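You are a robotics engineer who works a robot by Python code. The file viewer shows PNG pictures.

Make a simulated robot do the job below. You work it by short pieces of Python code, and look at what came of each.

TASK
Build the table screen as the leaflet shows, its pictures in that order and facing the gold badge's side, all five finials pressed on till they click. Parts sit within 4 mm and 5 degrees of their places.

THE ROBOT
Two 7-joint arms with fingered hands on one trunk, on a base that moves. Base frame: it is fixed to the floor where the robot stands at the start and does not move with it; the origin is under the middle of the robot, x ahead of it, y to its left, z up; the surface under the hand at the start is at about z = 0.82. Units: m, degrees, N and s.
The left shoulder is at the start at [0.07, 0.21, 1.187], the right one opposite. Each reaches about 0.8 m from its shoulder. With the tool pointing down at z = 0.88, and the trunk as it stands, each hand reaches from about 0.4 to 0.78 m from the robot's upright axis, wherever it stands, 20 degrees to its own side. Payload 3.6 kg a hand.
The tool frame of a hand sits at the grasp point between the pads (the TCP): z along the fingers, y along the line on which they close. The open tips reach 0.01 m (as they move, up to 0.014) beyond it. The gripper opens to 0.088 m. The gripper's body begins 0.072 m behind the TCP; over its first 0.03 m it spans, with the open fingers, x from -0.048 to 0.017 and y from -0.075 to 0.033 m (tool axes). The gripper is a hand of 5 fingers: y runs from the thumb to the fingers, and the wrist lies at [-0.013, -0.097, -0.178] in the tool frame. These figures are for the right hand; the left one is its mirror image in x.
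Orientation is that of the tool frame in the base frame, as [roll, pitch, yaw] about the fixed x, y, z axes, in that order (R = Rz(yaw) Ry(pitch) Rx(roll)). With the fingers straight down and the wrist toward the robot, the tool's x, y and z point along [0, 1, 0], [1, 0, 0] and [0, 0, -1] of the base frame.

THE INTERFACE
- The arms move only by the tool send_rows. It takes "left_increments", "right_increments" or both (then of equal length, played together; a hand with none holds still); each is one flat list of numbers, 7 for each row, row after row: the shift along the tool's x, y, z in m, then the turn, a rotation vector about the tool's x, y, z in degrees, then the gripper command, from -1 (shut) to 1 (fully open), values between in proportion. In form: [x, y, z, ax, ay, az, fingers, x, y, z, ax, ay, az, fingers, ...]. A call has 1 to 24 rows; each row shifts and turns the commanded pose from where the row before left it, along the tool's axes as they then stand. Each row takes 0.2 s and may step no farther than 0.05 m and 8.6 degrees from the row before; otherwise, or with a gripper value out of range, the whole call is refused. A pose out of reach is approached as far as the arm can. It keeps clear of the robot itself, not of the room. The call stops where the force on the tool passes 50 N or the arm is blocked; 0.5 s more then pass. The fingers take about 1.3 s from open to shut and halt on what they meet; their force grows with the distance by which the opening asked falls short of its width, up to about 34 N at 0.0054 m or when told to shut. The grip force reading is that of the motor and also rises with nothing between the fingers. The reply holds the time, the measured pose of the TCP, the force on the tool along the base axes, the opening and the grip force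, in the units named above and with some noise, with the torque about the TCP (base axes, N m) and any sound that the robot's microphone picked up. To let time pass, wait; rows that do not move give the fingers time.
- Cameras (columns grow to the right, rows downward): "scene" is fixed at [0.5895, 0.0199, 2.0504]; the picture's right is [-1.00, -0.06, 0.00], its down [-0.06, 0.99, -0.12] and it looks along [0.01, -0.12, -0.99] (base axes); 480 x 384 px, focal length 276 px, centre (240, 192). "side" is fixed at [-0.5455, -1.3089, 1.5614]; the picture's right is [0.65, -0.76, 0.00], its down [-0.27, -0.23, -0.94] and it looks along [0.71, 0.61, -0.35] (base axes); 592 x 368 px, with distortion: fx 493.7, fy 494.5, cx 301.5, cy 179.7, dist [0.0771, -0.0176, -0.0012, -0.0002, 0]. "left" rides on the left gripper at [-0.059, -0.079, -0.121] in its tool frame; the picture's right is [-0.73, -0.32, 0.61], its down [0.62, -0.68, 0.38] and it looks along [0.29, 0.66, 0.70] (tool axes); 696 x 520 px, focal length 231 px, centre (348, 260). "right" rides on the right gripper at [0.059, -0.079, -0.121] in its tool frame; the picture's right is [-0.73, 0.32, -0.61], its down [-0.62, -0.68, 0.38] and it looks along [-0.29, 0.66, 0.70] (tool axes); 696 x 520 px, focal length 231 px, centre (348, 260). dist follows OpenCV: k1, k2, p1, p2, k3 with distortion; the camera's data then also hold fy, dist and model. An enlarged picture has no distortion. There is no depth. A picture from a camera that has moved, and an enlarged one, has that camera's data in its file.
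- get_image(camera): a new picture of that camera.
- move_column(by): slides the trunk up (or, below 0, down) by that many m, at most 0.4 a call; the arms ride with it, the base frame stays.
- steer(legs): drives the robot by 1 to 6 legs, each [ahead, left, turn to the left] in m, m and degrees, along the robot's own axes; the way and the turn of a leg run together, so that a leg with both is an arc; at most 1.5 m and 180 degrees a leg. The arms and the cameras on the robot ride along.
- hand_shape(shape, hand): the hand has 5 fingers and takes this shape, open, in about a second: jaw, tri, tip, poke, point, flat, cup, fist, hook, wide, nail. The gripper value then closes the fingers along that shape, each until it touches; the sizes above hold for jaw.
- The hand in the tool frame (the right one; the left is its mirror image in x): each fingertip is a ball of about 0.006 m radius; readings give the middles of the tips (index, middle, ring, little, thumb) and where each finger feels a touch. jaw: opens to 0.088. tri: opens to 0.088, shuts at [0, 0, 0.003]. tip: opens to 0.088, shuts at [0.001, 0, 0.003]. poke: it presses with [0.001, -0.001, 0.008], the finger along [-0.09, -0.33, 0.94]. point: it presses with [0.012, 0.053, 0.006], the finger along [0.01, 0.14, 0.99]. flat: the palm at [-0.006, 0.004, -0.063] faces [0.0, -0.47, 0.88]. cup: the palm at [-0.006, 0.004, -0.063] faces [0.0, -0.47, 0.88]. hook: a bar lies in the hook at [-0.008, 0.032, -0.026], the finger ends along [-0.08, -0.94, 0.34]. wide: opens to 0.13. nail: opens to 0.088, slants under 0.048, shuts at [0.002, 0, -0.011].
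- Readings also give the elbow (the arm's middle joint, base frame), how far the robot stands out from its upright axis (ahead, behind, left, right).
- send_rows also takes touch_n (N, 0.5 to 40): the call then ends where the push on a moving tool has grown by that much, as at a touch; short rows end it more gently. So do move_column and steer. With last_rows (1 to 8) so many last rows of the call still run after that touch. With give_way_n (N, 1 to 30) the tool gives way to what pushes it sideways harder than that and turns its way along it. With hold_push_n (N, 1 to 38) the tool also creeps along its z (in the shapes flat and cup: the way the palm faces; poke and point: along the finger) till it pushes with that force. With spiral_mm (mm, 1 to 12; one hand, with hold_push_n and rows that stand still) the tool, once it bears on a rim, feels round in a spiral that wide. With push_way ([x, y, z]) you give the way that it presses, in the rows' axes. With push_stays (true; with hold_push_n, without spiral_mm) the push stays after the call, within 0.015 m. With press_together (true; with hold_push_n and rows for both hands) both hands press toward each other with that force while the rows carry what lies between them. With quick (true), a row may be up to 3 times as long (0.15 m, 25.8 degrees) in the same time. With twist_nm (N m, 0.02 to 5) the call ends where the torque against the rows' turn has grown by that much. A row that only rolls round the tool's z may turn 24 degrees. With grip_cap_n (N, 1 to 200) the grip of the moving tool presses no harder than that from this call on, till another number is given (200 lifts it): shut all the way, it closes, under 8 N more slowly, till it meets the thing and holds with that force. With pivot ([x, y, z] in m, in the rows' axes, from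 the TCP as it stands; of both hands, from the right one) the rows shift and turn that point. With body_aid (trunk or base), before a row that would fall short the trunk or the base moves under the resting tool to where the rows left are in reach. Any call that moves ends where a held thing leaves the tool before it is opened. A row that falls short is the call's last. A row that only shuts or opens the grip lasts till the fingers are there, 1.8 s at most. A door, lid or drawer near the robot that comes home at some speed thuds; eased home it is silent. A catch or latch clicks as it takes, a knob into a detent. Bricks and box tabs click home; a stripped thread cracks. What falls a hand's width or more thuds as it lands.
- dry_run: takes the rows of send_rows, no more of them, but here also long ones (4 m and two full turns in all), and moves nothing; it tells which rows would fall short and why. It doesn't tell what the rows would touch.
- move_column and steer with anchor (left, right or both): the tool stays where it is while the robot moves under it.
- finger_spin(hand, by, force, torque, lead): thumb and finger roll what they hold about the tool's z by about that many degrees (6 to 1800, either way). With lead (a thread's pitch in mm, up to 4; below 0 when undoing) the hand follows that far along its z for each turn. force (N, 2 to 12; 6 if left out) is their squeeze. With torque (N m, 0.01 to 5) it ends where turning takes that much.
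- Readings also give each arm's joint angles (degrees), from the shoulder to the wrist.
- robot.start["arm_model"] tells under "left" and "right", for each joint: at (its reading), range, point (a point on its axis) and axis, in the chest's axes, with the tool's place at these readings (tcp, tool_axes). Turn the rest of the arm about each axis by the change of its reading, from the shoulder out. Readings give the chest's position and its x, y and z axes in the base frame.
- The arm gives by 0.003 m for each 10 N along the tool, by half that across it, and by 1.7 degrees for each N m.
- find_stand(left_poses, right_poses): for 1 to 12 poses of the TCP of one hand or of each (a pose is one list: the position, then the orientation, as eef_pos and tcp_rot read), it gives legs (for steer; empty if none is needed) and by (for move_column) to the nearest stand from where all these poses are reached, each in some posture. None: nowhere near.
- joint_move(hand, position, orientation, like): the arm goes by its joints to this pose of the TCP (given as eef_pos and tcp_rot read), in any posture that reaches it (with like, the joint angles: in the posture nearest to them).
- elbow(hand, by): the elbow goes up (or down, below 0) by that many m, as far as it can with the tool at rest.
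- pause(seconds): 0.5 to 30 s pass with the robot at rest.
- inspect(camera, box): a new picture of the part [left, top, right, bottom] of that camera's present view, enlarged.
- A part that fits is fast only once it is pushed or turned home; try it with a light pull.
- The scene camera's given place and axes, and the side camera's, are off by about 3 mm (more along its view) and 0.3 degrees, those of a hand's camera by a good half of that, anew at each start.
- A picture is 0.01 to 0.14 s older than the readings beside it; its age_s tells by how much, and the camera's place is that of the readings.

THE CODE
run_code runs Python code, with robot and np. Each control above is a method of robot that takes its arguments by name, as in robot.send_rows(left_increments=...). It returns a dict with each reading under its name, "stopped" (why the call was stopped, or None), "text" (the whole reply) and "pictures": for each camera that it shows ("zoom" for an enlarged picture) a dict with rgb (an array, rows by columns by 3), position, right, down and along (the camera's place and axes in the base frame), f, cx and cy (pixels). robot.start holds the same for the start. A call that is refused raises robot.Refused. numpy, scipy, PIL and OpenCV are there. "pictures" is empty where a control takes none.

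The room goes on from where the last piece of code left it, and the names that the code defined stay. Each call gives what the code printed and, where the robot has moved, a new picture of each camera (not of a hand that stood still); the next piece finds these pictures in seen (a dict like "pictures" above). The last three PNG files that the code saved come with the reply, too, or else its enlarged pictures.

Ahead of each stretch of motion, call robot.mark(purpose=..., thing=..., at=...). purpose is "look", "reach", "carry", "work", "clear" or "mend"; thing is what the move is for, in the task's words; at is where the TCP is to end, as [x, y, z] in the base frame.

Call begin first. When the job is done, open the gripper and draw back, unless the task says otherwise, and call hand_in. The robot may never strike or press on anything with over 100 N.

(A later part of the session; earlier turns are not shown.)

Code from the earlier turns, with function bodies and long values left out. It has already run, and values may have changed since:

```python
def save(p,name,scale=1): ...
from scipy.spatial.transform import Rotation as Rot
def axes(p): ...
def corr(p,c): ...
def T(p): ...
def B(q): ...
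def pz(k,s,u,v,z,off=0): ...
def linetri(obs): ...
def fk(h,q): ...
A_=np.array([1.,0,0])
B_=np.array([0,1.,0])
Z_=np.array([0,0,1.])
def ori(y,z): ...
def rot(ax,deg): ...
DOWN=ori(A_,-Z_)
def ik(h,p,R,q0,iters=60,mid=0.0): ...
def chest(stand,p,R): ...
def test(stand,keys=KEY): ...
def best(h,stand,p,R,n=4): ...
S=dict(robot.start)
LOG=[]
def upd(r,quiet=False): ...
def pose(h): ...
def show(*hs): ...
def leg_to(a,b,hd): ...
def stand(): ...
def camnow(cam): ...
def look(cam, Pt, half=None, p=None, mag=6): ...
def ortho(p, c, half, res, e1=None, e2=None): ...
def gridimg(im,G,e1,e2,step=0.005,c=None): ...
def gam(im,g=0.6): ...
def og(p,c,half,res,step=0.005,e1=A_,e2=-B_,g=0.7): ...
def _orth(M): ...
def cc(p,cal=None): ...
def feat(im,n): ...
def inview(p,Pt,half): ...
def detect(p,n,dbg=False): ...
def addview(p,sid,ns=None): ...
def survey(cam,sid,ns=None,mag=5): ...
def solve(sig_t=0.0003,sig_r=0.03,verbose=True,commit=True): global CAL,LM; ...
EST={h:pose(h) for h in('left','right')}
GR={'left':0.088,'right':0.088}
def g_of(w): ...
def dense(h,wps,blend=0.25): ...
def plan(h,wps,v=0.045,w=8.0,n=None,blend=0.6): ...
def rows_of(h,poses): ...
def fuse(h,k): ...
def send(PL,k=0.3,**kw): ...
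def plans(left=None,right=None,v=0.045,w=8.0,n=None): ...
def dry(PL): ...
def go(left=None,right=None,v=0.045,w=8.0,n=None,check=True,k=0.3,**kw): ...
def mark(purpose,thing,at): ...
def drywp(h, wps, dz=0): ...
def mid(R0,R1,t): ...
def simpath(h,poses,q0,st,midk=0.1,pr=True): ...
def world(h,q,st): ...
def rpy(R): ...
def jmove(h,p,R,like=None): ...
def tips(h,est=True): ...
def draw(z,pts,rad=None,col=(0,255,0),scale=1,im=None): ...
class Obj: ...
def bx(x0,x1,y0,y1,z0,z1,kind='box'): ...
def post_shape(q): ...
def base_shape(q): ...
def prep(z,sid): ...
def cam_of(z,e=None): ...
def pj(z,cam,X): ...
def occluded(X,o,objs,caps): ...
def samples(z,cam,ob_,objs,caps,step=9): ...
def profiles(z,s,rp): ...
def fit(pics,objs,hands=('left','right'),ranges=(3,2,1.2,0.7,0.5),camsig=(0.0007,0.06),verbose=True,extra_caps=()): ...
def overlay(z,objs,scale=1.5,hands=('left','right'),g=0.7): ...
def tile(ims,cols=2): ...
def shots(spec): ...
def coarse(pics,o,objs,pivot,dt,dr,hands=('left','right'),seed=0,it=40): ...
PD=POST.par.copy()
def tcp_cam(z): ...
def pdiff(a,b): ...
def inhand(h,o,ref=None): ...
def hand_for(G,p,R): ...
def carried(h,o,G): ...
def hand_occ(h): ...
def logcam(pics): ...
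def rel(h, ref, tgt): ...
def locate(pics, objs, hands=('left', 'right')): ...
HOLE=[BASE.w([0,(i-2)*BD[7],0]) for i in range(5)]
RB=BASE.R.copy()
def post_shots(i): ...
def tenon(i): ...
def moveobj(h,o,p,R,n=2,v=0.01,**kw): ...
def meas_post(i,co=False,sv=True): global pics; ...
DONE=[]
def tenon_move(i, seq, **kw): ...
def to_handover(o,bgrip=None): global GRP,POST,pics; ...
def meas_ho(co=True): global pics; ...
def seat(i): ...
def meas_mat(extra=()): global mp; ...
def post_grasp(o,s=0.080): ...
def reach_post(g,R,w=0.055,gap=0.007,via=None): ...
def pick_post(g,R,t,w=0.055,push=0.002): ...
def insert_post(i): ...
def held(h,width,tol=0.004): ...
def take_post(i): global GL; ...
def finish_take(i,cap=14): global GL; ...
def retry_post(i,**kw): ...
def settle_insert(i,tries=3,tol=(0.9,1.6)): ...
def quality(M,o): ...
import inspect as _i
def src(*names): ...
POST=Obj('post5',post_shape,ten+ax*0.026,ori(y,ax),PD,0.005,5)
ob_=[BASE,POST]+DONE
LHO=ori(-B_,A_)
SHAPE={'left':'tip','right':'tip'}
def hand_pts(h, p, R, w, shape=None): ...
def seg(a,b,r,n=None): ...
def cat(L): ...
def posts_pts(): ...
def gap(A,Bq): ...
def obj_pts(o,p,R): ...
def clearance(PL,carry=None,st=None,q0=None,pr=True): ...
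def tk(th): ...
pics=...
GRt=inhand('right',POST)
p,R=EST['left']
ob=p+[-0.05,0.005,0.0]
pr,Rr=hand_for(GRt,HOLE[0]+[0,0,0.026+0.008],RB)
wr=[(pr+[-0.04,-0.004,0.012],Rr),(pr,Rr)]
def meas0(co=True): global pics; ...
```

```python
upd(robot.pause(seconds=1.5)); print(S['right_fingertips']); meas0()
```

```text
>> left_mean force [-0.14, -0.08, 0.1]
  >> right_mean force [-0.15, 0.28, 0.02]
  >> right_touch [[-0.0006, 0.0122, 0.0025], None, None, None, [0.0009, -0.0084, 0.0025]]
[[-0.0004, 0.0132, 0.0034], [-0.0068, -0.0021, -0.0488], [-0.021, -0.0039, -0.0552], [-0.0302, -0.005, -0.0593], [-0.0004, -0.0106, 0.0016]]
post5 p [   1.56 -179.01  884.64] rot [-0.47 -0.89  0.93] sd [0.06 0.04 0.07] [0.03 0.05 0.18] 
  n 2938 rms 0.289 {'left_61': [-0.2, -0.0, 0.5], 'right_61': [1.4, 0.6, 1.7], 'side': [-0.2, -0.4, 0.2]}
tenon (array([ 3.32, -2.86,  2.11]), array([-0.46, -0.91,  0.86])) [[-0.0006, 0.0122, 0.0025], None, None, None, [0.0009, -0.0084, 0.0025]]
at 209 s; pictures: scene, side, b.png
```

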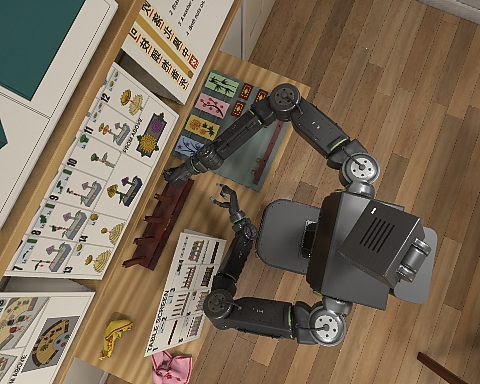

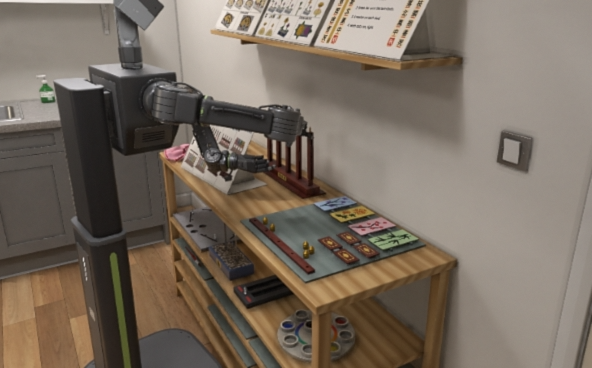

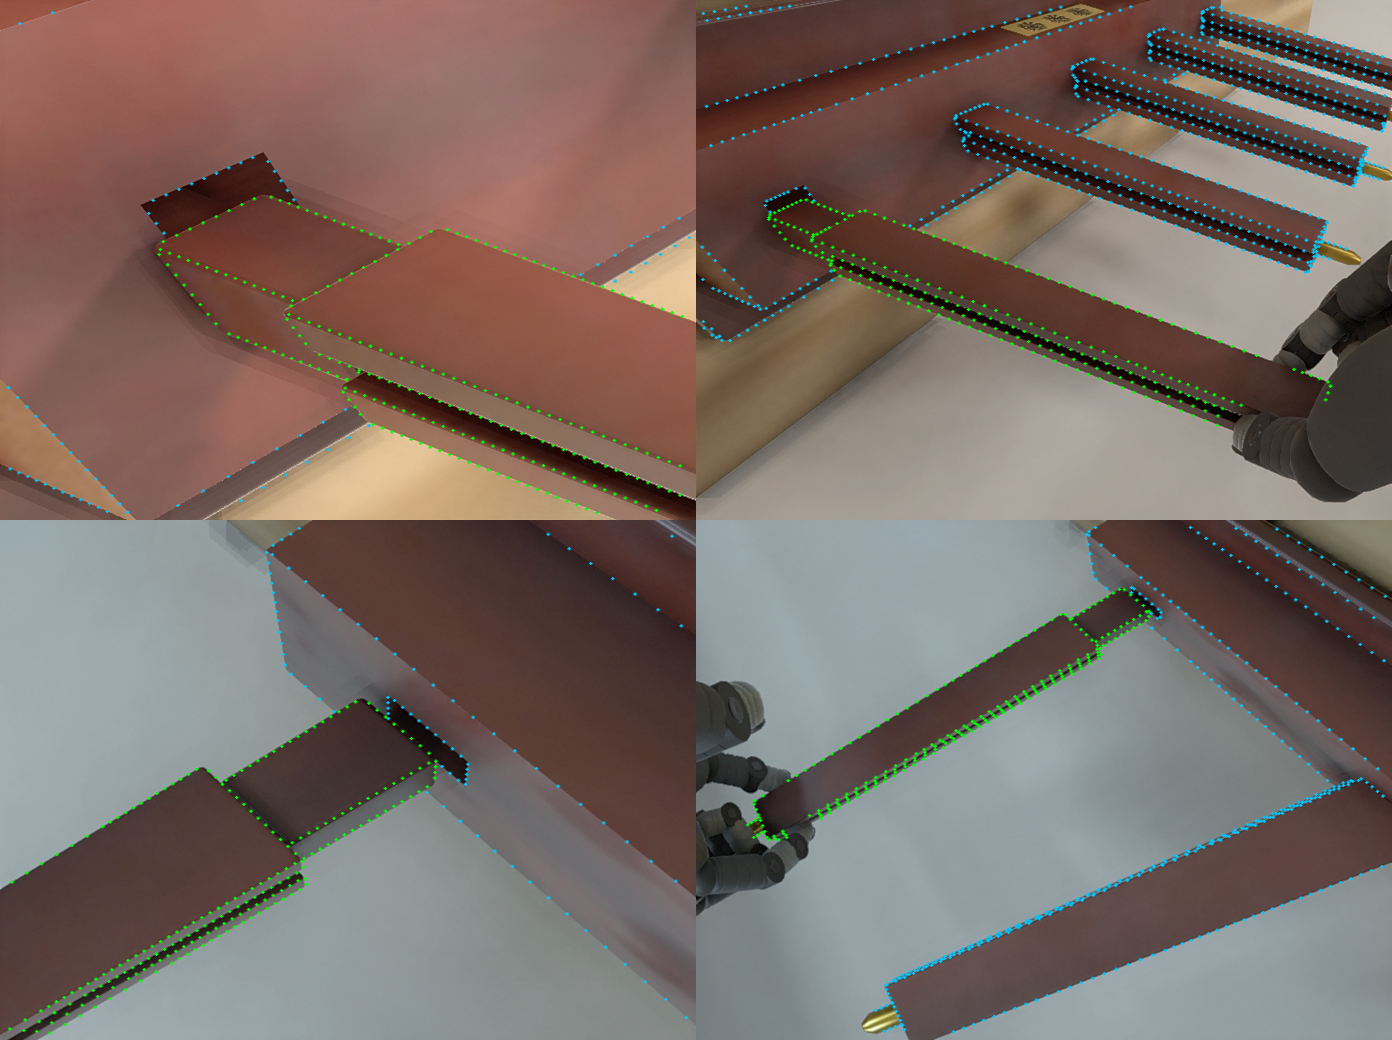

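```python
def tmove(seq,**kw):
    G=inhand('right',POST); rv=Rot.from_matrix(RB.T@POST.R).as_rotvec(); R=Rot.from_rotvec([0,0,-rv[2]]).as_matrix()@POST.R; PL=[]
    for s in seq:
        ph,Rh=hand_for(G,HOLE[0]+RB@np.array(s)*1e-3+R@[0,0,PD[6]],R); PL.append((ph,Rh,0.0))
    r=send({'right':PL},k=0,**kw); carried('right',POST,G); return r
tmove([(1,-0.8,1.8),(0,0,1.4),(0,0,1.4)]); meas0()
e,a=tenon(0)
if abs(e[:2]).max()<1.3 and abs(a[2])<2:
    tmove([(0,0,0.8),(0,0,-0.3),(0,0,-2),(0,0,-4),(0,0,-7)],touch_n=4); show('right'); meas0()
```

```text
>> right_touch [[-0.0003, 0.0123, 0.0026], None, None, None, [0.0011, -0.0084, 0.002]]
  >> right joints allow a turn about the tool's z of [70.0, -180.0]
post5 p [  -1.98 -176.24  884.16] rot [-0.51 -0.89  0.54] sd [0.06 0.04 0.07] [0.03 0.05 0.18] 
  n 2952 rms 0.296 {'left_62': [-0.3, -0.1, 0.5], 'right_62': [1.2, -0.1, 2.6], 'side': [-0.1, -0.7, 0.2]}
tenon (array([-0.21, -0.11,  1.63]), array([-0.51, -0.92,  0.47])) [[-0.0003, 0.0123, 0.0026], None, None, None, [0.0011, -0.0084, 0.002]]
  >> right_touch [[-0.0007, 0.012, 0.0014], None, None, None, [0.0002, -0.0081, 0.0018]]
  >> right joints allow a turn about the tool's z of [70.0, -170.0]
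right p [-0.0056 -0.1772  1.0484] y [-0.017  1.    -0.018] z [ 0.854  0.005 -0.521] w 0.0147 gf 19.7 F [-0.  -0.9 -0.1] q [ 74  40 -90  94  29 -26 -16] el [-0.3  -0.52  1.2 ]
post5 p [  -1.67 -176.3   875.85] rot [-0.49 -0.91 -0.2 ] sd [0.08 0.04 0.09] [0.03 0.06 0.18] 
  n 2858 rms 0.285 {'left_63': [-0.3, -0.0, 0.5], 'right_63': [2.3, 0.6, 1.4], 'side': [-0.1, -0.4, 0.2]}
tenon (array([ 0.11, -0.17, -6.69]), array([-0.49, -0.94, -0.27])) [[-0.0007, 0.012, 0.0014], None, None, None, [0.0002, -0.0081, 0.0018]]
at 211 s; pictures: scene, right, side, b.png
```

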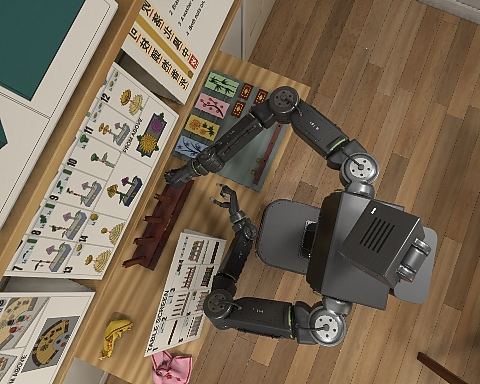

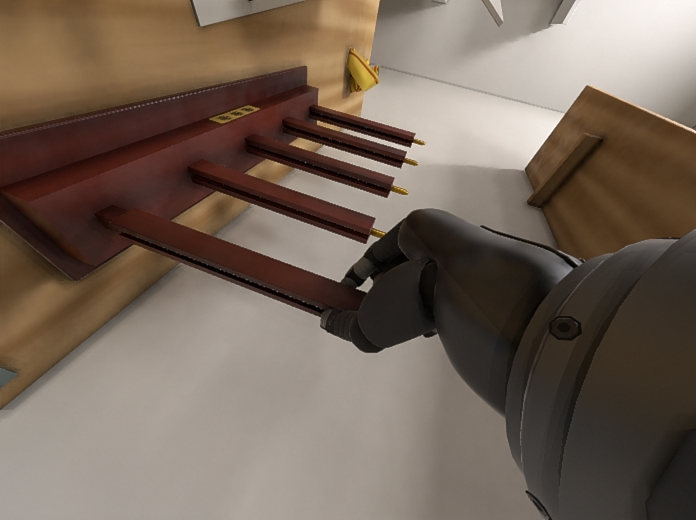

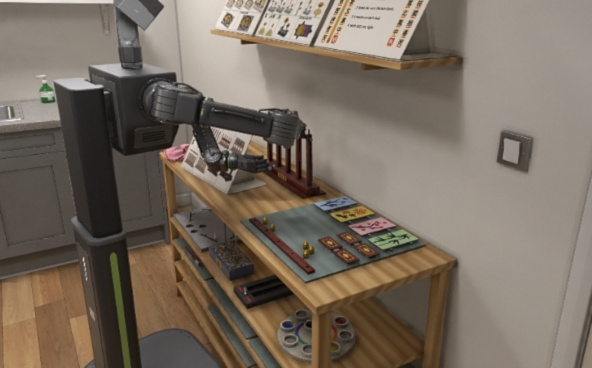

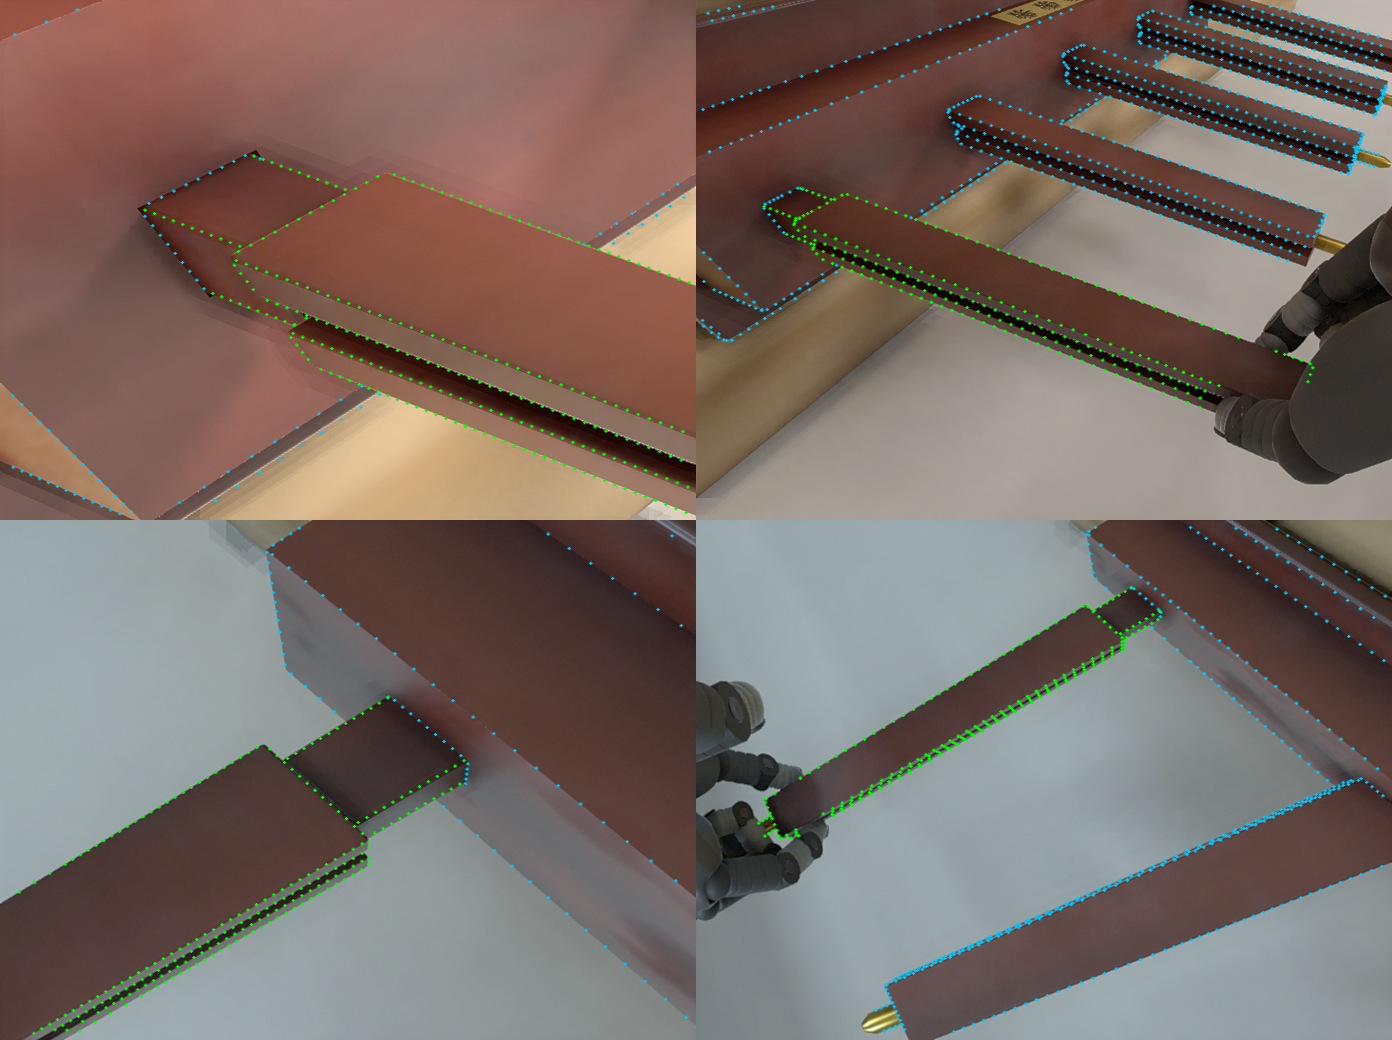

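```python
G=inhand('right',POST); PL=[]
for d in [0.014,0.009,0.004,0.001,-0.002,-0.004,-0.006]:
    ph,Rh=hand_for(G,HOLE[0]+[0,0,d],RB); PL.append((ph,Rh,0.0))
res,_=clearance({'right':PL}); assert res['LR'][0]>0.005
r=send({'right':PL},k=0,touch_n=9); show('right')
ph,Rh=hand_for(G,HOLE[0],RB); print((pose('right')[0]-ph)*1000)
if pose('right')[0][2]-ph[2]<0.003:
    mark('clear','post',ph)
    send({'right':[(ph,Rh,0.0),(ph,Rh,0.05)]},k=0)
    POST.p=HOLE[0].copy(); POST.R=RB.copy()
meas0(False)
```

```text
n 7 {'Ljm': (34, 0), 'Rpost': (43, 6)} {'right': [62, 37, -76, 88, 37, -26, -34]}
STOPPED: stopped in row 7 (right hand): the force on the tool changed by as much as was asked; the commanded pose now lies on the row's line, as far along as the tool got
  >> right_touch [[0.0008, 0.012, 0.0018], None, None, None, [-0.0013, -0.0081, 0.0009]]
  >> right joints allow a turn about the tool's z of [60.0, -180.0]
  >> stopped in row 7 (right hand) the force on the tool changed by as much as was asked; the commanded pose now lies on the row's line, as far along as the tool got
right p [-0.0036 -0.1776  1.0283] y [-0.024  1.    -0.005] z [ 0.846  0.018 -0.533] w 0.0153 gf 20.2 F [-1.   0.9  2.3] q [ 72  39 -89  91  28 -23 -16] el [-0.31 -0.52  1.19]
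[0.9363 1.5032 0.5614]
  >> right joints allow a turn about the tool's z of [60.0, -180.0]
post5 p [  -1.41 -176.31  856.9 ] rot [-0.02  0.21  0.73] sd [0.09 0.05 0.09] [0.03 0.06 0.16] 
  n 2821 rms 0.276 {'left_64': [-0.3, -0.0, 0.5], 'right_64': [1.3, 0.2, 2.0], 'side': [-0.1, -0.4, 0.2]}
tenon (array([ -0.13,   0.04, -25.64]), array([-0.02,  0.18,  0.66])) None
at 216 s; pictures: scene, right, side, b.png
```

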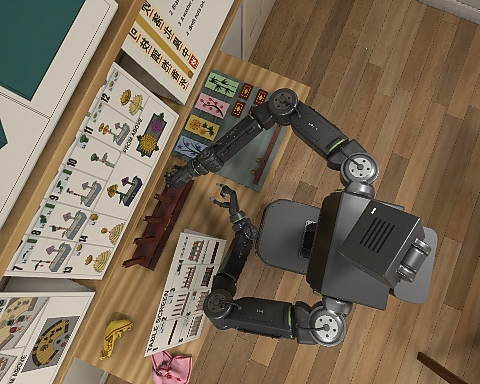

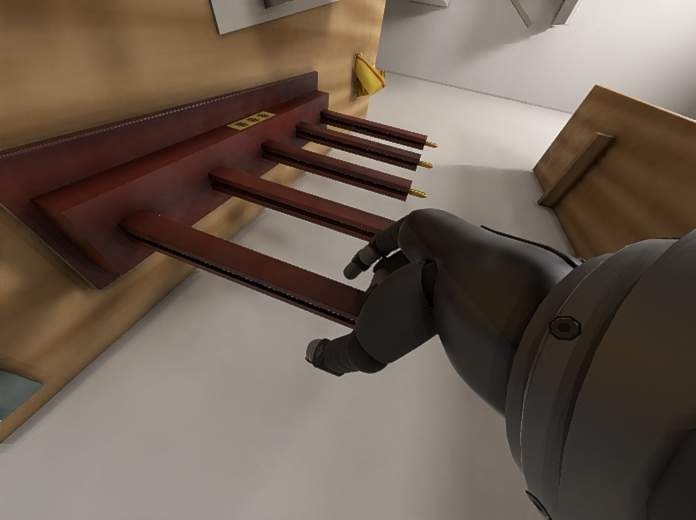

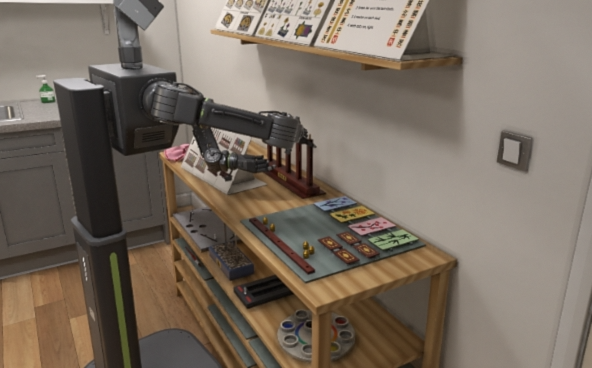

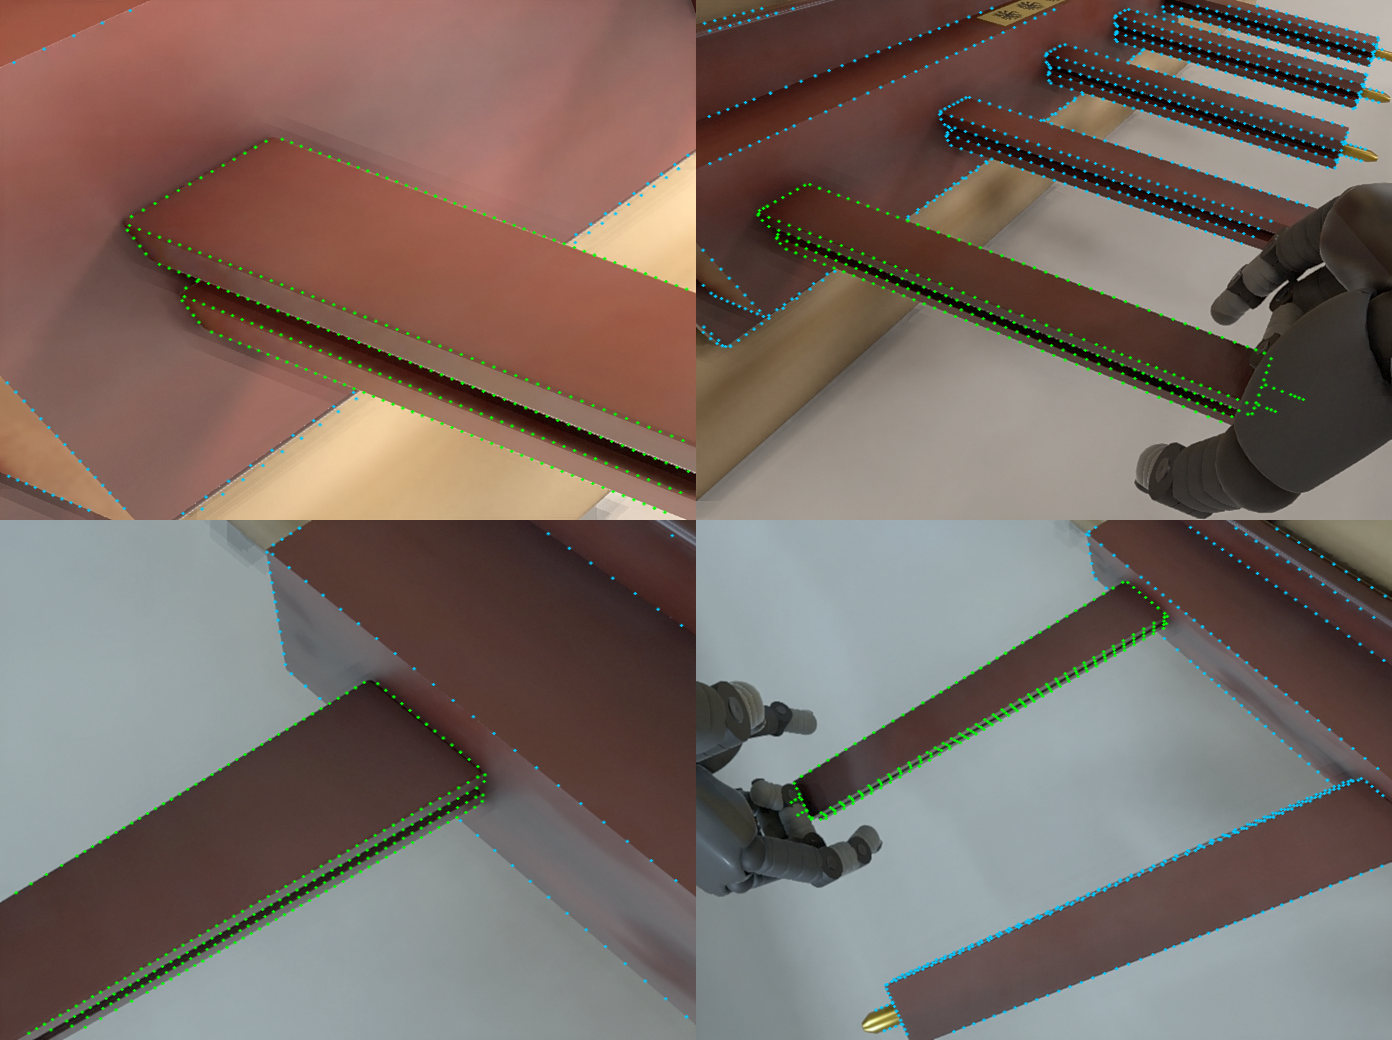

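```python
POST.st=None; POST.p=HOLE[0].copy(); POST.R=RB.copy(); DONE.append(POST)
c=np.array([-0.14,-0.64,0.8407])
z1=look('scene',c,mag=6); z2=look('side',c,mag=6)
i1=og(cc(z1),c,(0.09,0.11),0.00028,0.01); i2=og(cc(z2),c,(0.09,0.11),0.00028,0.01)
save(tile([i1,i2]),'a.png')
z3=look('scene',[-0.21,0.1,0.97],mag=3.5); save(z3,'b.png',2)
import os; print(sorted(os.listdir('.')))
```

```text
['.link', '.mark', '.new', '.shown', 'a.png', 'b.png', 'c.png', 'now.json', 'pics', 'printed.txt']
at 216 s; pictures: a.png, b.png
```

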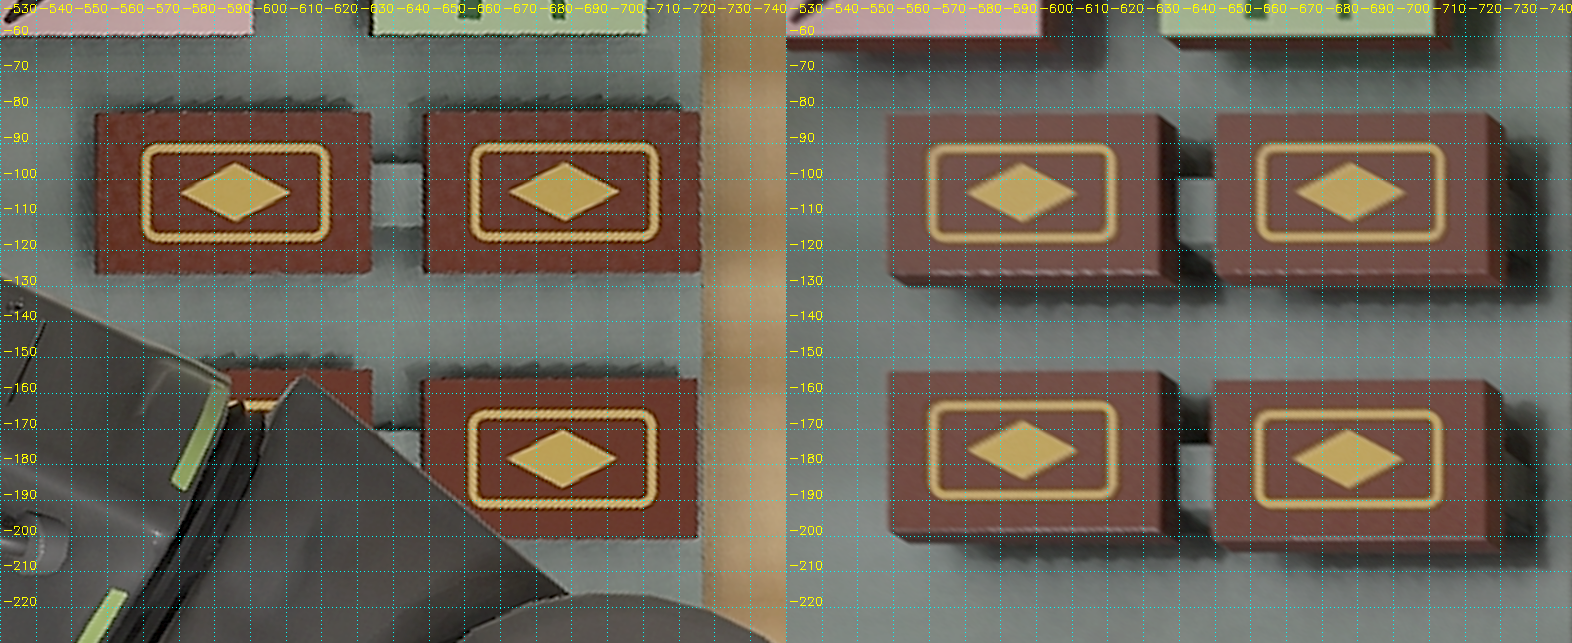

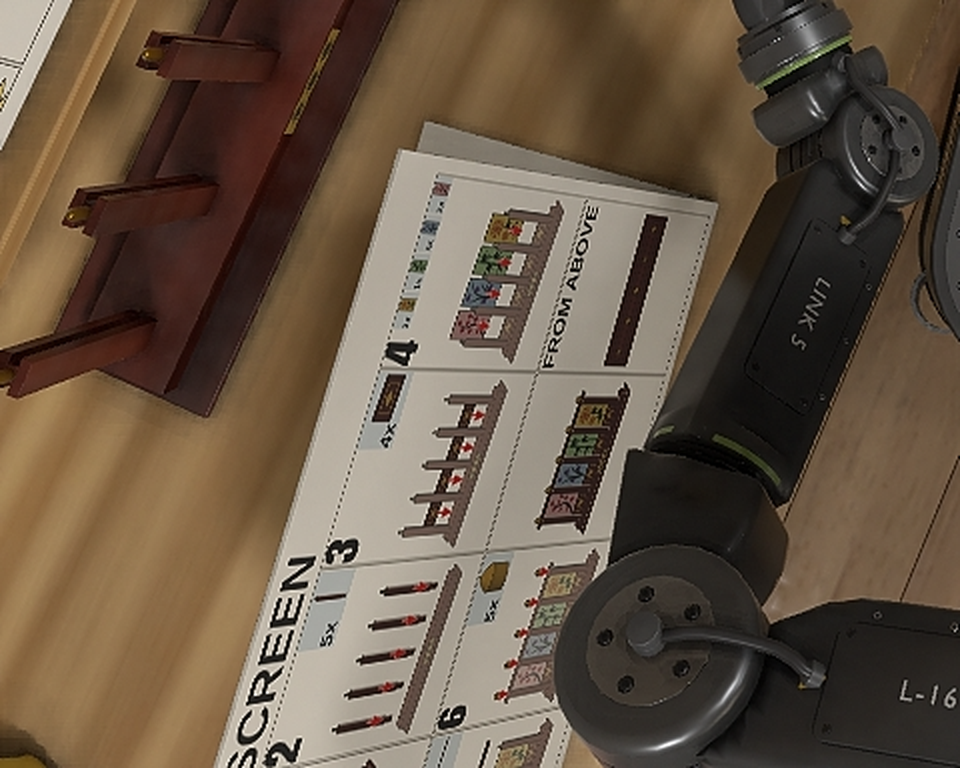

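```python
print({k:v for k,v in S.items() if 'stands' in k or 'ahead' in k or 'robot' in k})
BAY=[(HOLE[i]+HOLE[i+1])/2 for i in range(4)]; print(np.array(BAY))
RAI=ori(-Z_,A_)
T1=[([-0.104,-0.6875,0.841],DOWN),([-0.178,-0.597,0.841],DOWN),([0,0.132,1.10],RAI),([0,0.132,1.05],RAI),([0,-0.132,1.10],RAI),([0,-0.132,0.93],RAI)]
import itertools,time
t0=time.time(); out=[]
for hd,b0,zc in itertools.product((8,18,28),(-0.19,-0.12,-0.05),(1.2,1.28)):
    a0=-0.38-0.035-max(0.25,0.19*np.cos(np.radians(hd))+0.14*np.sin(np.radians(hd))+0.06)
    r=[best('right',(a0,b0,hd,zc),p,R) for p,R in T1]
    print(hd,round(a0,3),b0,zc,[(round(x[0]*1000),round(-x[1])) for x in r],[int(x[2][3]) for x in r])
print(time.time()-t0)
```

```text
{'robot x, y, heading': [0.2249, 0.0701, -11.3], 'stands out': [0.681, 0.267, 0.349, 0.448]}
[[-0.0014 -0.1323  0.8568]
 [-0.0015 -0.0443  0.8568]
 [-0.0016  0.0438  0.8568]
 [-0.0017  0.1318  0.8568]]
8 -0.683 -0.19 1.2 [(0, 55), (0, 43), (90, 0), (105, 0), (0, 13), (0, 15)] [67, 101, 33, 31, 82, 71]
8 -0.683 -0.19 1.28 [(0, 51), (0, 54), (102, 0), (116, 0), (0, 12), (0, 22)] [52, 90, 31, 29, 79, 58]
8 -0.683 -0.12 1.2 [(0, 44), (0, 54), (39, 0), (42, 0), (0, 13), (0, 16)] [45, 89, 33, 32, 92, 83]
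8 -0.683 -0.12 1.28 [(2, 9), (0, 65), (40, 0), (45, 0), (0, 12), (0, 22)] [11, 78, 30, 28, 90, 71]
8 -0.683 -0.05 1.2 [(33, 23), (0, 57), (0, 11), (0, 11), (0, 13), (0, 19)] [25, 74, 50, 48, 100, 90]
8 -0.683 -0.05 1.28 [(61, 8), (0, 57), (0, 10), (0, 8), (0, 14), (0, 26)] [10, 60, 46, 40, 97, 79]
18 -0.699 -0.19 1.2 [(0, 57), (0, 42), (41, 0), (43, 0), (0, 10), (0, 12)] [67, 101, 21, 21, 89, 79]
18 -0.699 -0.19 1.28 [(0, 51), (0, 54), (46, 0), (53, 0), (0, 10), (0, 19)] [52, 90, 20, 19, 87, 67]
18 -0.699 -0.12 1.2 [(0, 42), (0, 47), (0, 8), (0, 7), (0, 10), (0, 14)] [44, 89, 31, 28, 99, 89]
18 -0.699 -0.12 1.28 [(6, 4), (0, 59), (0, 5), (5, 0), (0, 10), (0, 20)] [6, 77, 24, 13, 97, 78]
18 -0.699 -0.05 1.2 [(46, 1), (0, 39), (0, 10), (0, 11), (0, 11), (0, 18)] [3, 72, 62, 61, 105, 96]
18 -0.699 -0.05 1.28 [(90, 6), (0, 57), (0, 11), (0, 13), (0, 13), (0, 25)] [8, 58, 59, 55, 103, 85]
28 -0.708 -0.19 1.2 [(0, 44), (0, 39), (16, 0), (15, 10), (0, 7), (0, 10)] [66, 101, 2, 28, 98, 88]
28 -0.708 -0.19 1.28 [(0, 49), (0, 29), (19, 9), (26, 13), (0, 7), (0, 16)] [51, 89, 25, 28, 96, 77]
28 -0.708 -0.12 1.2 [(0, 38), (0, 40), (0, 9), (0, 10), (0, 6), (0, 12)] [40, 87, 53, 52, 106, 97]
28 -0.708 -0.12 1.28 [(14, 0), (0, 53), (0, 10), (0, 13), (0, 8), (0, 19)] [2, 75, 50, 44, 104, 86]
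28 -0.708 -0.05 1.2 [(43, 18), (0, 44), (0, 8), (0, 9), (0, 8), (0, 18)] [19, 69, 75, 74, 112, 102]
28 -0.708 -0.05 1.28 [(68, 5), (0, 43), (0, 8), (0, 9), (0, 12), (0, 24)] [7, 55, 72, 68, 109, 91]
11.86967396736145
at 216 s; pictures: none, as the robot has not moved
```

```python
for st_ in [(-0.6765,-0.1886,8.4,1.275),(-0.6765,-0.1886,8.4,1.2),(-0.70,-0.09,20,1.2),(-0.70,-0.125,24,1.2)]:
    print(st_)
    for p,R in [([-0.104,-0.6875,0.841],DOWN),([-0.104,-0.597,0.841],DOWN),([0,0.132,1.10],RAI),([0,0.132,1.05],RAI),([0,0.044,1.05],RAI),([0,-0.044,1.10],RAI),([0,-0.044,1.05],RAI),([0,-0.132,1.10],RAI),([0,-0.132,0.93],RAI)]:
        x=best('right',st_,p,R); print('  ',p,round(x[0]*1000),round(-x[1]),x[2].round().astype(int),x[3].round(2))
```

```text
(-0.6765, -0.1886, 8.4, 1.275)
   [-0.104, -0.6875, 0.841] 0 54 [ 43  68 -75  56 105 -20 -17] [-0.44 -0.64  1.18]
   [-0.104, -0.597, 0.841] 0 58 [ 52  69 -89  75  57 -20  39] [-0.43 -0.64  1.19]
   [0, 0.132, 1.1] 83 0 [ 82 -23 -92  34  31 -64 -97] [-0.34 -0.2   1.21]
   [0, 0.132, 1.05] 113 0 [  78  -23 -104   32   38  -62  -94] [-0.35 -0.2   1.19]
   [0, 0.044, 1.05] 16 0 [ 74 -23 -90  30  25 -61 -99] [-0.34 -0.2   1.2 ]
   [0, -0.044, 1.1] 0 12 [  88   -3 -104   63   40  -69  -89] [-0.28 -0.3   1.26]
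   [0, -0.044, 1.05] 0 13 [ 79  -4 -99  59  30 -68 -90] [-0.29 -0.29  1.21]
   [0, -0.132, 1.1] 0 11 [  91   14 -106   83   38  -70  -85] [-0.27 -0.39  1.27]
   [0, -0.132, 0.93] 0 20 [ 62   8 -93  62  10 -61 -88] [-0.31 -0.36  1.13]
(-0.6765, -0.1886, 8.4, 1.2)
   [-0.104, -0.6875, 0.841] 0 56 [ 56  78 -84  69  95 -25  -3] [-0.46 -0.66  1.15]
   [-0.104, -0.597, 0.841] 0 52 [ 59  77 -86  86  62 -29  35] [-0.46 -0.66  1.15]
   [0, 0.132, 1.1] 99 0 [ 92 -23 -96  33  44 -68 -99] [-0.33 -0.2   1.18]
   [0, 0.132, 1.05] 101 0 [  78  -23  -74   36   16  -69 -104] [-0.33 -0.2   1.18]
   [0, 0.044, 1.05] 8 0 [  83  -23  -90   33   33  -66 -103] [-0.33 -0.2   1.17]
   [0, -0.044, 1.1] 0 11 [ 100   -3 -107   65   52  -70  -91] [-0.29 -0.3   1.25]
   [0, -0.044, 1.05] 0 11 [  92   -3 -105   64   44  -70  -89] [-0.28 -0.3   1.21]
   [0, -0.132, 1.1] 0 12 [ 104   13 -111   85   50  -69  -86] [-0.28 -0.39  1.27]
   [0, -0.132, 0.93] 0 13 [ 74  12 -99  74  22 -68 -87] [-0.28 -0.38  1.11]
(-0.7, -0.09, 20, 1.2)
   [-0.104, -0.6875, 0.841] 0 21 [ 23  60  27  23  62 -57 -54] [-0.4  -0.49  1.08]
   [-0.104, -0.597, 0.841] 0 42 [ -1  89 -37  65 122 -20 -23] [-0.44 -0.54  1.18]
   [0, 0.132, 1.1] 0 10 [  97   -2 -105   52   51  -71  -94] [-0.29 -0.12  1.23]
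   [0, 0.132, 1.05] 0 11 [  90   -2 -102   51   43  -70  -93] [-0.29 -0.12  1.19]
   [0, 0.044, 1.05] 0 10 [  96   16 -110   77   45  -71  -83] [-0.26 -0.21  1.22]
   [0, -0.044, 1.1] 0 10 [ 106   32 -112   94   47  -71  -85] [-0.27 -0.3   1.26]
   [0, -0.044, 1.05] 0 9 [  96   32 -109   93   39  -72  -84] [-0.26 -0.3   1.22]
   [0, -0.132, 1.1] 0 9 [ 101   49 -106  104   42  -72  -93] [-0.29 -0.39  1.24]
   [0, -0.132, 0.93] 0 15 [ 68  46 -92  95  17 -66 -88] [-0.29 -0.37  1.11]
(-0.7, -0.125, 24, 1.2)
   [-0.104, -0.6875, 0.841] 0 24 [-26  83  -7  47 140 -31 -48] [-0.42 -0.56  1.15]
   [-0.104, -0.597, 0.841] 0 48 [ 50  95 -93  75 116 -13 -10] [-0.43 -0.57  1.2 ]
   [0, 0.132, 1.1] 0 9 [  95   -3 -104   46   51  -72  -96] [-0.29 -0.12  1.22]
   [0, 0.132, 1.05] 0 11 [  88   -4 -100   45   43  -70  -94] [-0.3  -0.12  1.19]
   [0, 0.044, 1.05] 0 9 [  97   15 -111   74   46  -72  -82] [-0.26 -0.21  1.23]
   [0, -0.044, 1.1] 0 8 [ 107   31 -115   93   49  -73  -83] [-0.25 -0.3   1.27]
   [0, -0.044, 1.05] 0 8 [  98   32 -111   92   41  -73  -81] [-0.25 -0.3   1.23]
   [0, -0.132, 1.1] 0 7 [ 104   49 -109  105   43  -74  -89] [-0.27 -0.39  1.25]
   [0, -0.132, 0.93] 0 12 [ 69  46 -93  95  18 -69 -85] [-0.27 -0.38  1.12]
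at 216 s; pictures: none, as the robot has not moved
```

```python
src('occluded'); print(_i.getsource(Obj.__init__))
AD=np.array([0.0383,0.0225,0.002,0.0265,0.0138,0.024,0.0113])
def apron_shape(q):
    hx,hy,t,ox,oy,ix,iy=q if len(q) else AD
    return [bx(-hx,hx,-hy,hy,-t,t),bx(-ox,ox,-oy,oy,t,t+1e-5,'rim'),bx(-ix,ix,-iy,iy,t,t+1e-5,'rim')]
RFL=ori(A_,Z_)
AP={k:Obj(k,apron_shape,np.array([a,b,0.8387]),RFL.copy(),AD.copy(),0.002,1.0) for k,(a,b) in dict(FL=(-0.1039,-0.5964),FR=(-0.1038,-0.6875),NL=(-0.1761,-0.5969),NR=(-0.1787,-0.688)).items()}
p,R=EST['right']; pa=AP['NR'].p
wr=[(p-R[:,2]*0.04+[0,0,0.012],R),([-0.10,-0.26,1.08],R),([-0.16,-0.52,1.02],mid(R,DOWN,0.65)),(pa+[0,0,0.09],DOWN),(pa+[0,0,0.06],DOWN)]
pl,Rl=EST['left']; LPK=np.array([-0.28,0.22,1.26])
wl=[(pl+[-0.07,0.02,0.0],Rl),([-0.32,-0.03,1.06],LHO),([-0.30,0.14,1.2],LHO),(LPK,LHO)]
PL=plans(left=wl,right=wr); clearance(PL); print(dry(PL))
```

```text
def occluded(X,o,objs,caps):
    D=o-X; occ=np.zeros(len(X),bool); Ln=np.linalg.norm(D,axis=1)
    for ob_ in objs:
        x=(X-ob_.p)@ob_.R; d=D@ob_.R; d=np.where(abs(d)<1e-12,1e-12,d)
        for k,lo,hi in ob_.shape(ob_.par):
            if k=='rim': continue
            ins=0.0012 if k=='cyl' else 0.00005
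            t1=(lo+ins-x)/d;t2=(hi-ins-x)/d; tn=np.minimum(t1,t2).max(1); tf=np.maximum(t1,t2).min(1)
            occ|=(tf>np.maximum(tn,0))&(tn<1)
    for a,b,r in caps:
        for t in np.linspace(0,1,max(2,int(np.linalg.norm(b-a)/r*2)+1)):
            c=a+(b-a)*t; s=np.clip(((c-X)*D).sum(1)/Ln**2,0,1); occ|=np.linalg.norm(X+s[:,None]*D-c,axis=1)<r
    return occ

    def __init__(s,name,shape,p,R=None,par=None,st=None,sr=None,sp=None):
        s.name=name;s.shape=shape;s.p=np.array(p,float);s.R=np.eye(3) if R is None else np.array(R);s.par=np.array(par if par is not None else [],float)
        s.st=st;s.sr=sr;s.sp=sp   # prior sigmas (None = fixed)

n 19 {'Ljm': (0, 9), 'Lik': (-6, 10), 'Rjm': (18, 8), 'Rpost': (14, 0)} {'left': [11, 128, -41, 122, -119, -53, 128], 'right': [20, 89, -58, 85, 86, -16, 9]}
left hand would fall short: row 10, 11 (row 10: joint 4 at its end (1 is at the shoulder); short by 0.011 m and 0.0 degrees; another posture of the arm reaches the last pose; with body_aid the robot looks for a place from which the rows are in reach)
at 216 s; pictures: scene, side
```

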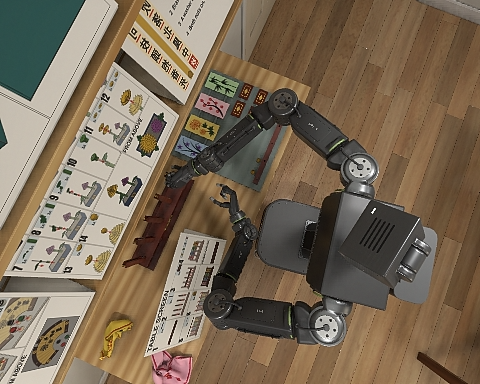

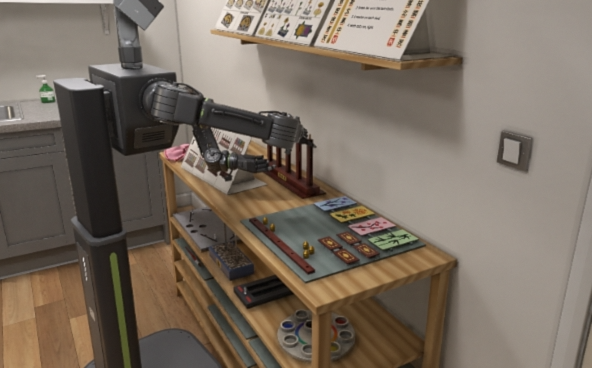

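```python
def lroll(phi): return ori(A_,-B_*np.sin(np.radians(phi))-Z_*np.cos(np.radians(phi)))
LPK=np.array([-0.15,0.12,1.19]); RPK=lroll(45)
wl=[(pl+[-0.02,0.01,0.0],Rl),([-0.20,-0.16,1.05],mid(Rl,RPK,0.25)),([-0.19,-0.07,1.16],mid(Rl,RPK,0.65)),(LPK,RPK)]
PL=plans(left=wl,right=wr); clearance(PL); print(dry(PL))
# delayed left
PLr=plan('right',wr); PLl=plan('left',wl); print(len(PLr),len(PLl))
PL={'right':PLr,'left':[(pl,Rl,GR['left'])]*4+PLl}; clearance(PL); print(dry({h:v+[v[-1]]*(max(len(PLr),len(PLl)+4)-len(v)) for h,v in PL.items()}))
```

```text
n 21 {'Ljm': (13, 10), 'Rjm': (18, 9), 'Rpost': (13, 0)} {'left': [69, 63, -56, 93, 106, -56, 29], 'right': [19, 89, -57, 85, 86, -16, 9]}
every row is in reach
19 21
n 25 {'Ljm': (13, 14), 'Rjm': (18, 8), 'Rpost': (14, 0)} {'right': [18, 89, -55, 85, 86, -16, 9], 'left': [69, 63, -55, 93, 106, -56, 29]}
every row is in reach
at 216 s; pictures: scene, side
```

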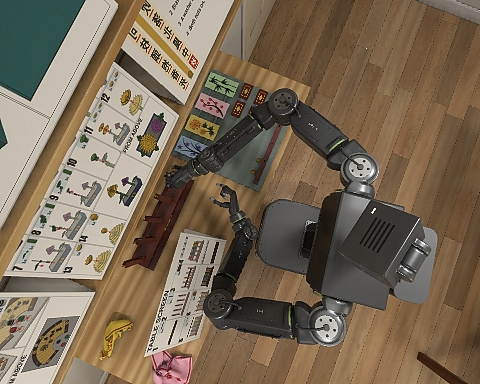

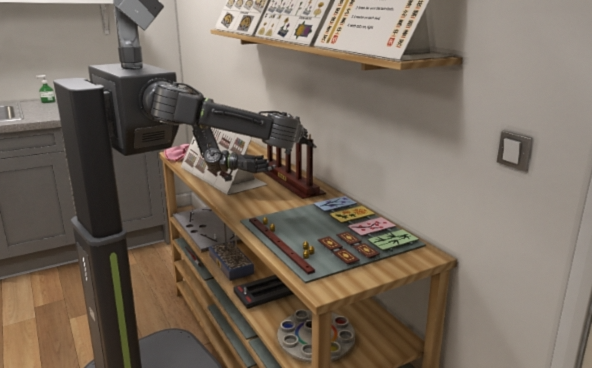

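```python
mark('reach','apron',pa+[0,0,0.003])
go(left=wl,right=wr)
upd(robot.hand_shape(shape='tri',hand='right')); GR['right']=0.088; SHAPE['right']='tri'; show(); print(S['right_fingertips'])
aps=list(AP.values())
pics=shots([('right',pa,2.5),('right',AP['FR'].p+[0,0.04,0],2.5),('side',[-0.14,-0.64,0.84],6),('scene',[-0.14,-0.64,0.84],6)])
AP['NR'].sp=0.001
M=fit(pics,aps,ranges=(3,2,1.2,0.7,0.5),camsig=(0.0015,0.1)); print(pdiff(tcp_cam(pics[0]),EST['right']))
save(tile([overlay(z,aps,1.1) for z in pics]),'b.png')
```

```text
>> left joints allow a turn about the tool's z of [70.0, -90.0]
  >> right joints allow a turn about the tool's z of [0.0, 0.0]
right off plan by [-1.3 -2.8  2.6] [-0.2  0.2  0.2]
left p [-0.1479  0.1209  1.1883] y [ 1.    -0.003  0.002] z [-0.    -0.711 -0.703] w 0.0439 gf 0.1 F [ 0.3 -0.3 -0.3] q [ 94  66 -90  93 122 -45  22] el [-0.53  0.32  1.28]
right p [-0.1796 -0.6906  0.9016] y [ 1.     0.002 -0.005] z [-0.005 -0.009 -1.   ] w 0.0803 gf 0.0 F [0.1 0.3 0.4] q [ 42  91 -81  87  85 -15  10] el [-0.51 -0.68  1.26]
[[0.0073, 0.0489, 0.0033], [-0.0069, 0.0436, 0.0045], [-0.0212, -0.006, -0.0461], [-0.0303, -0.006, -0.0517], [0.0005, -0.0496, 0.0022]]
FL p [-103.07 -595.75  837.28] rot [ -0.41   0.05 -89.92] sd [0.69 0.69 0.71] [0.12 0.17 0.13] 
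FR p [-102.91 -688.26  837.36] rot [ -0.34   0.14 -89.9 ] sd [0.69 0.69 0.71] [0.12 0.15 0.13] 
NL p [-175.44 -596.03  837.29] rot [ -0.38   0.08 -89.89] sd [0.68 0.69 0.71] [0.12 0.18 0.09] 
NR p [-177.97 -687.6   837.55] rot [ -0.19   0.11 -89.85] sd [0.68 0.69 0.71] [0.11 0.26 0.09] [38.31 22.46  1.87 26.29 13.73 23.97 11.42]
  n 2008 rms 0.322 {'right_65': [-0.6, -0.3, -0.4], 'scene': [0.5, 1.5, 2.4], 'side': [-2.3, -2.3, 0.5]}
(array([ 1.89, -0.54, -1.43]), array([-0.15, -0.08, -0.19]))
at 221 s; pictures: scene, right, left, side, b.png
```

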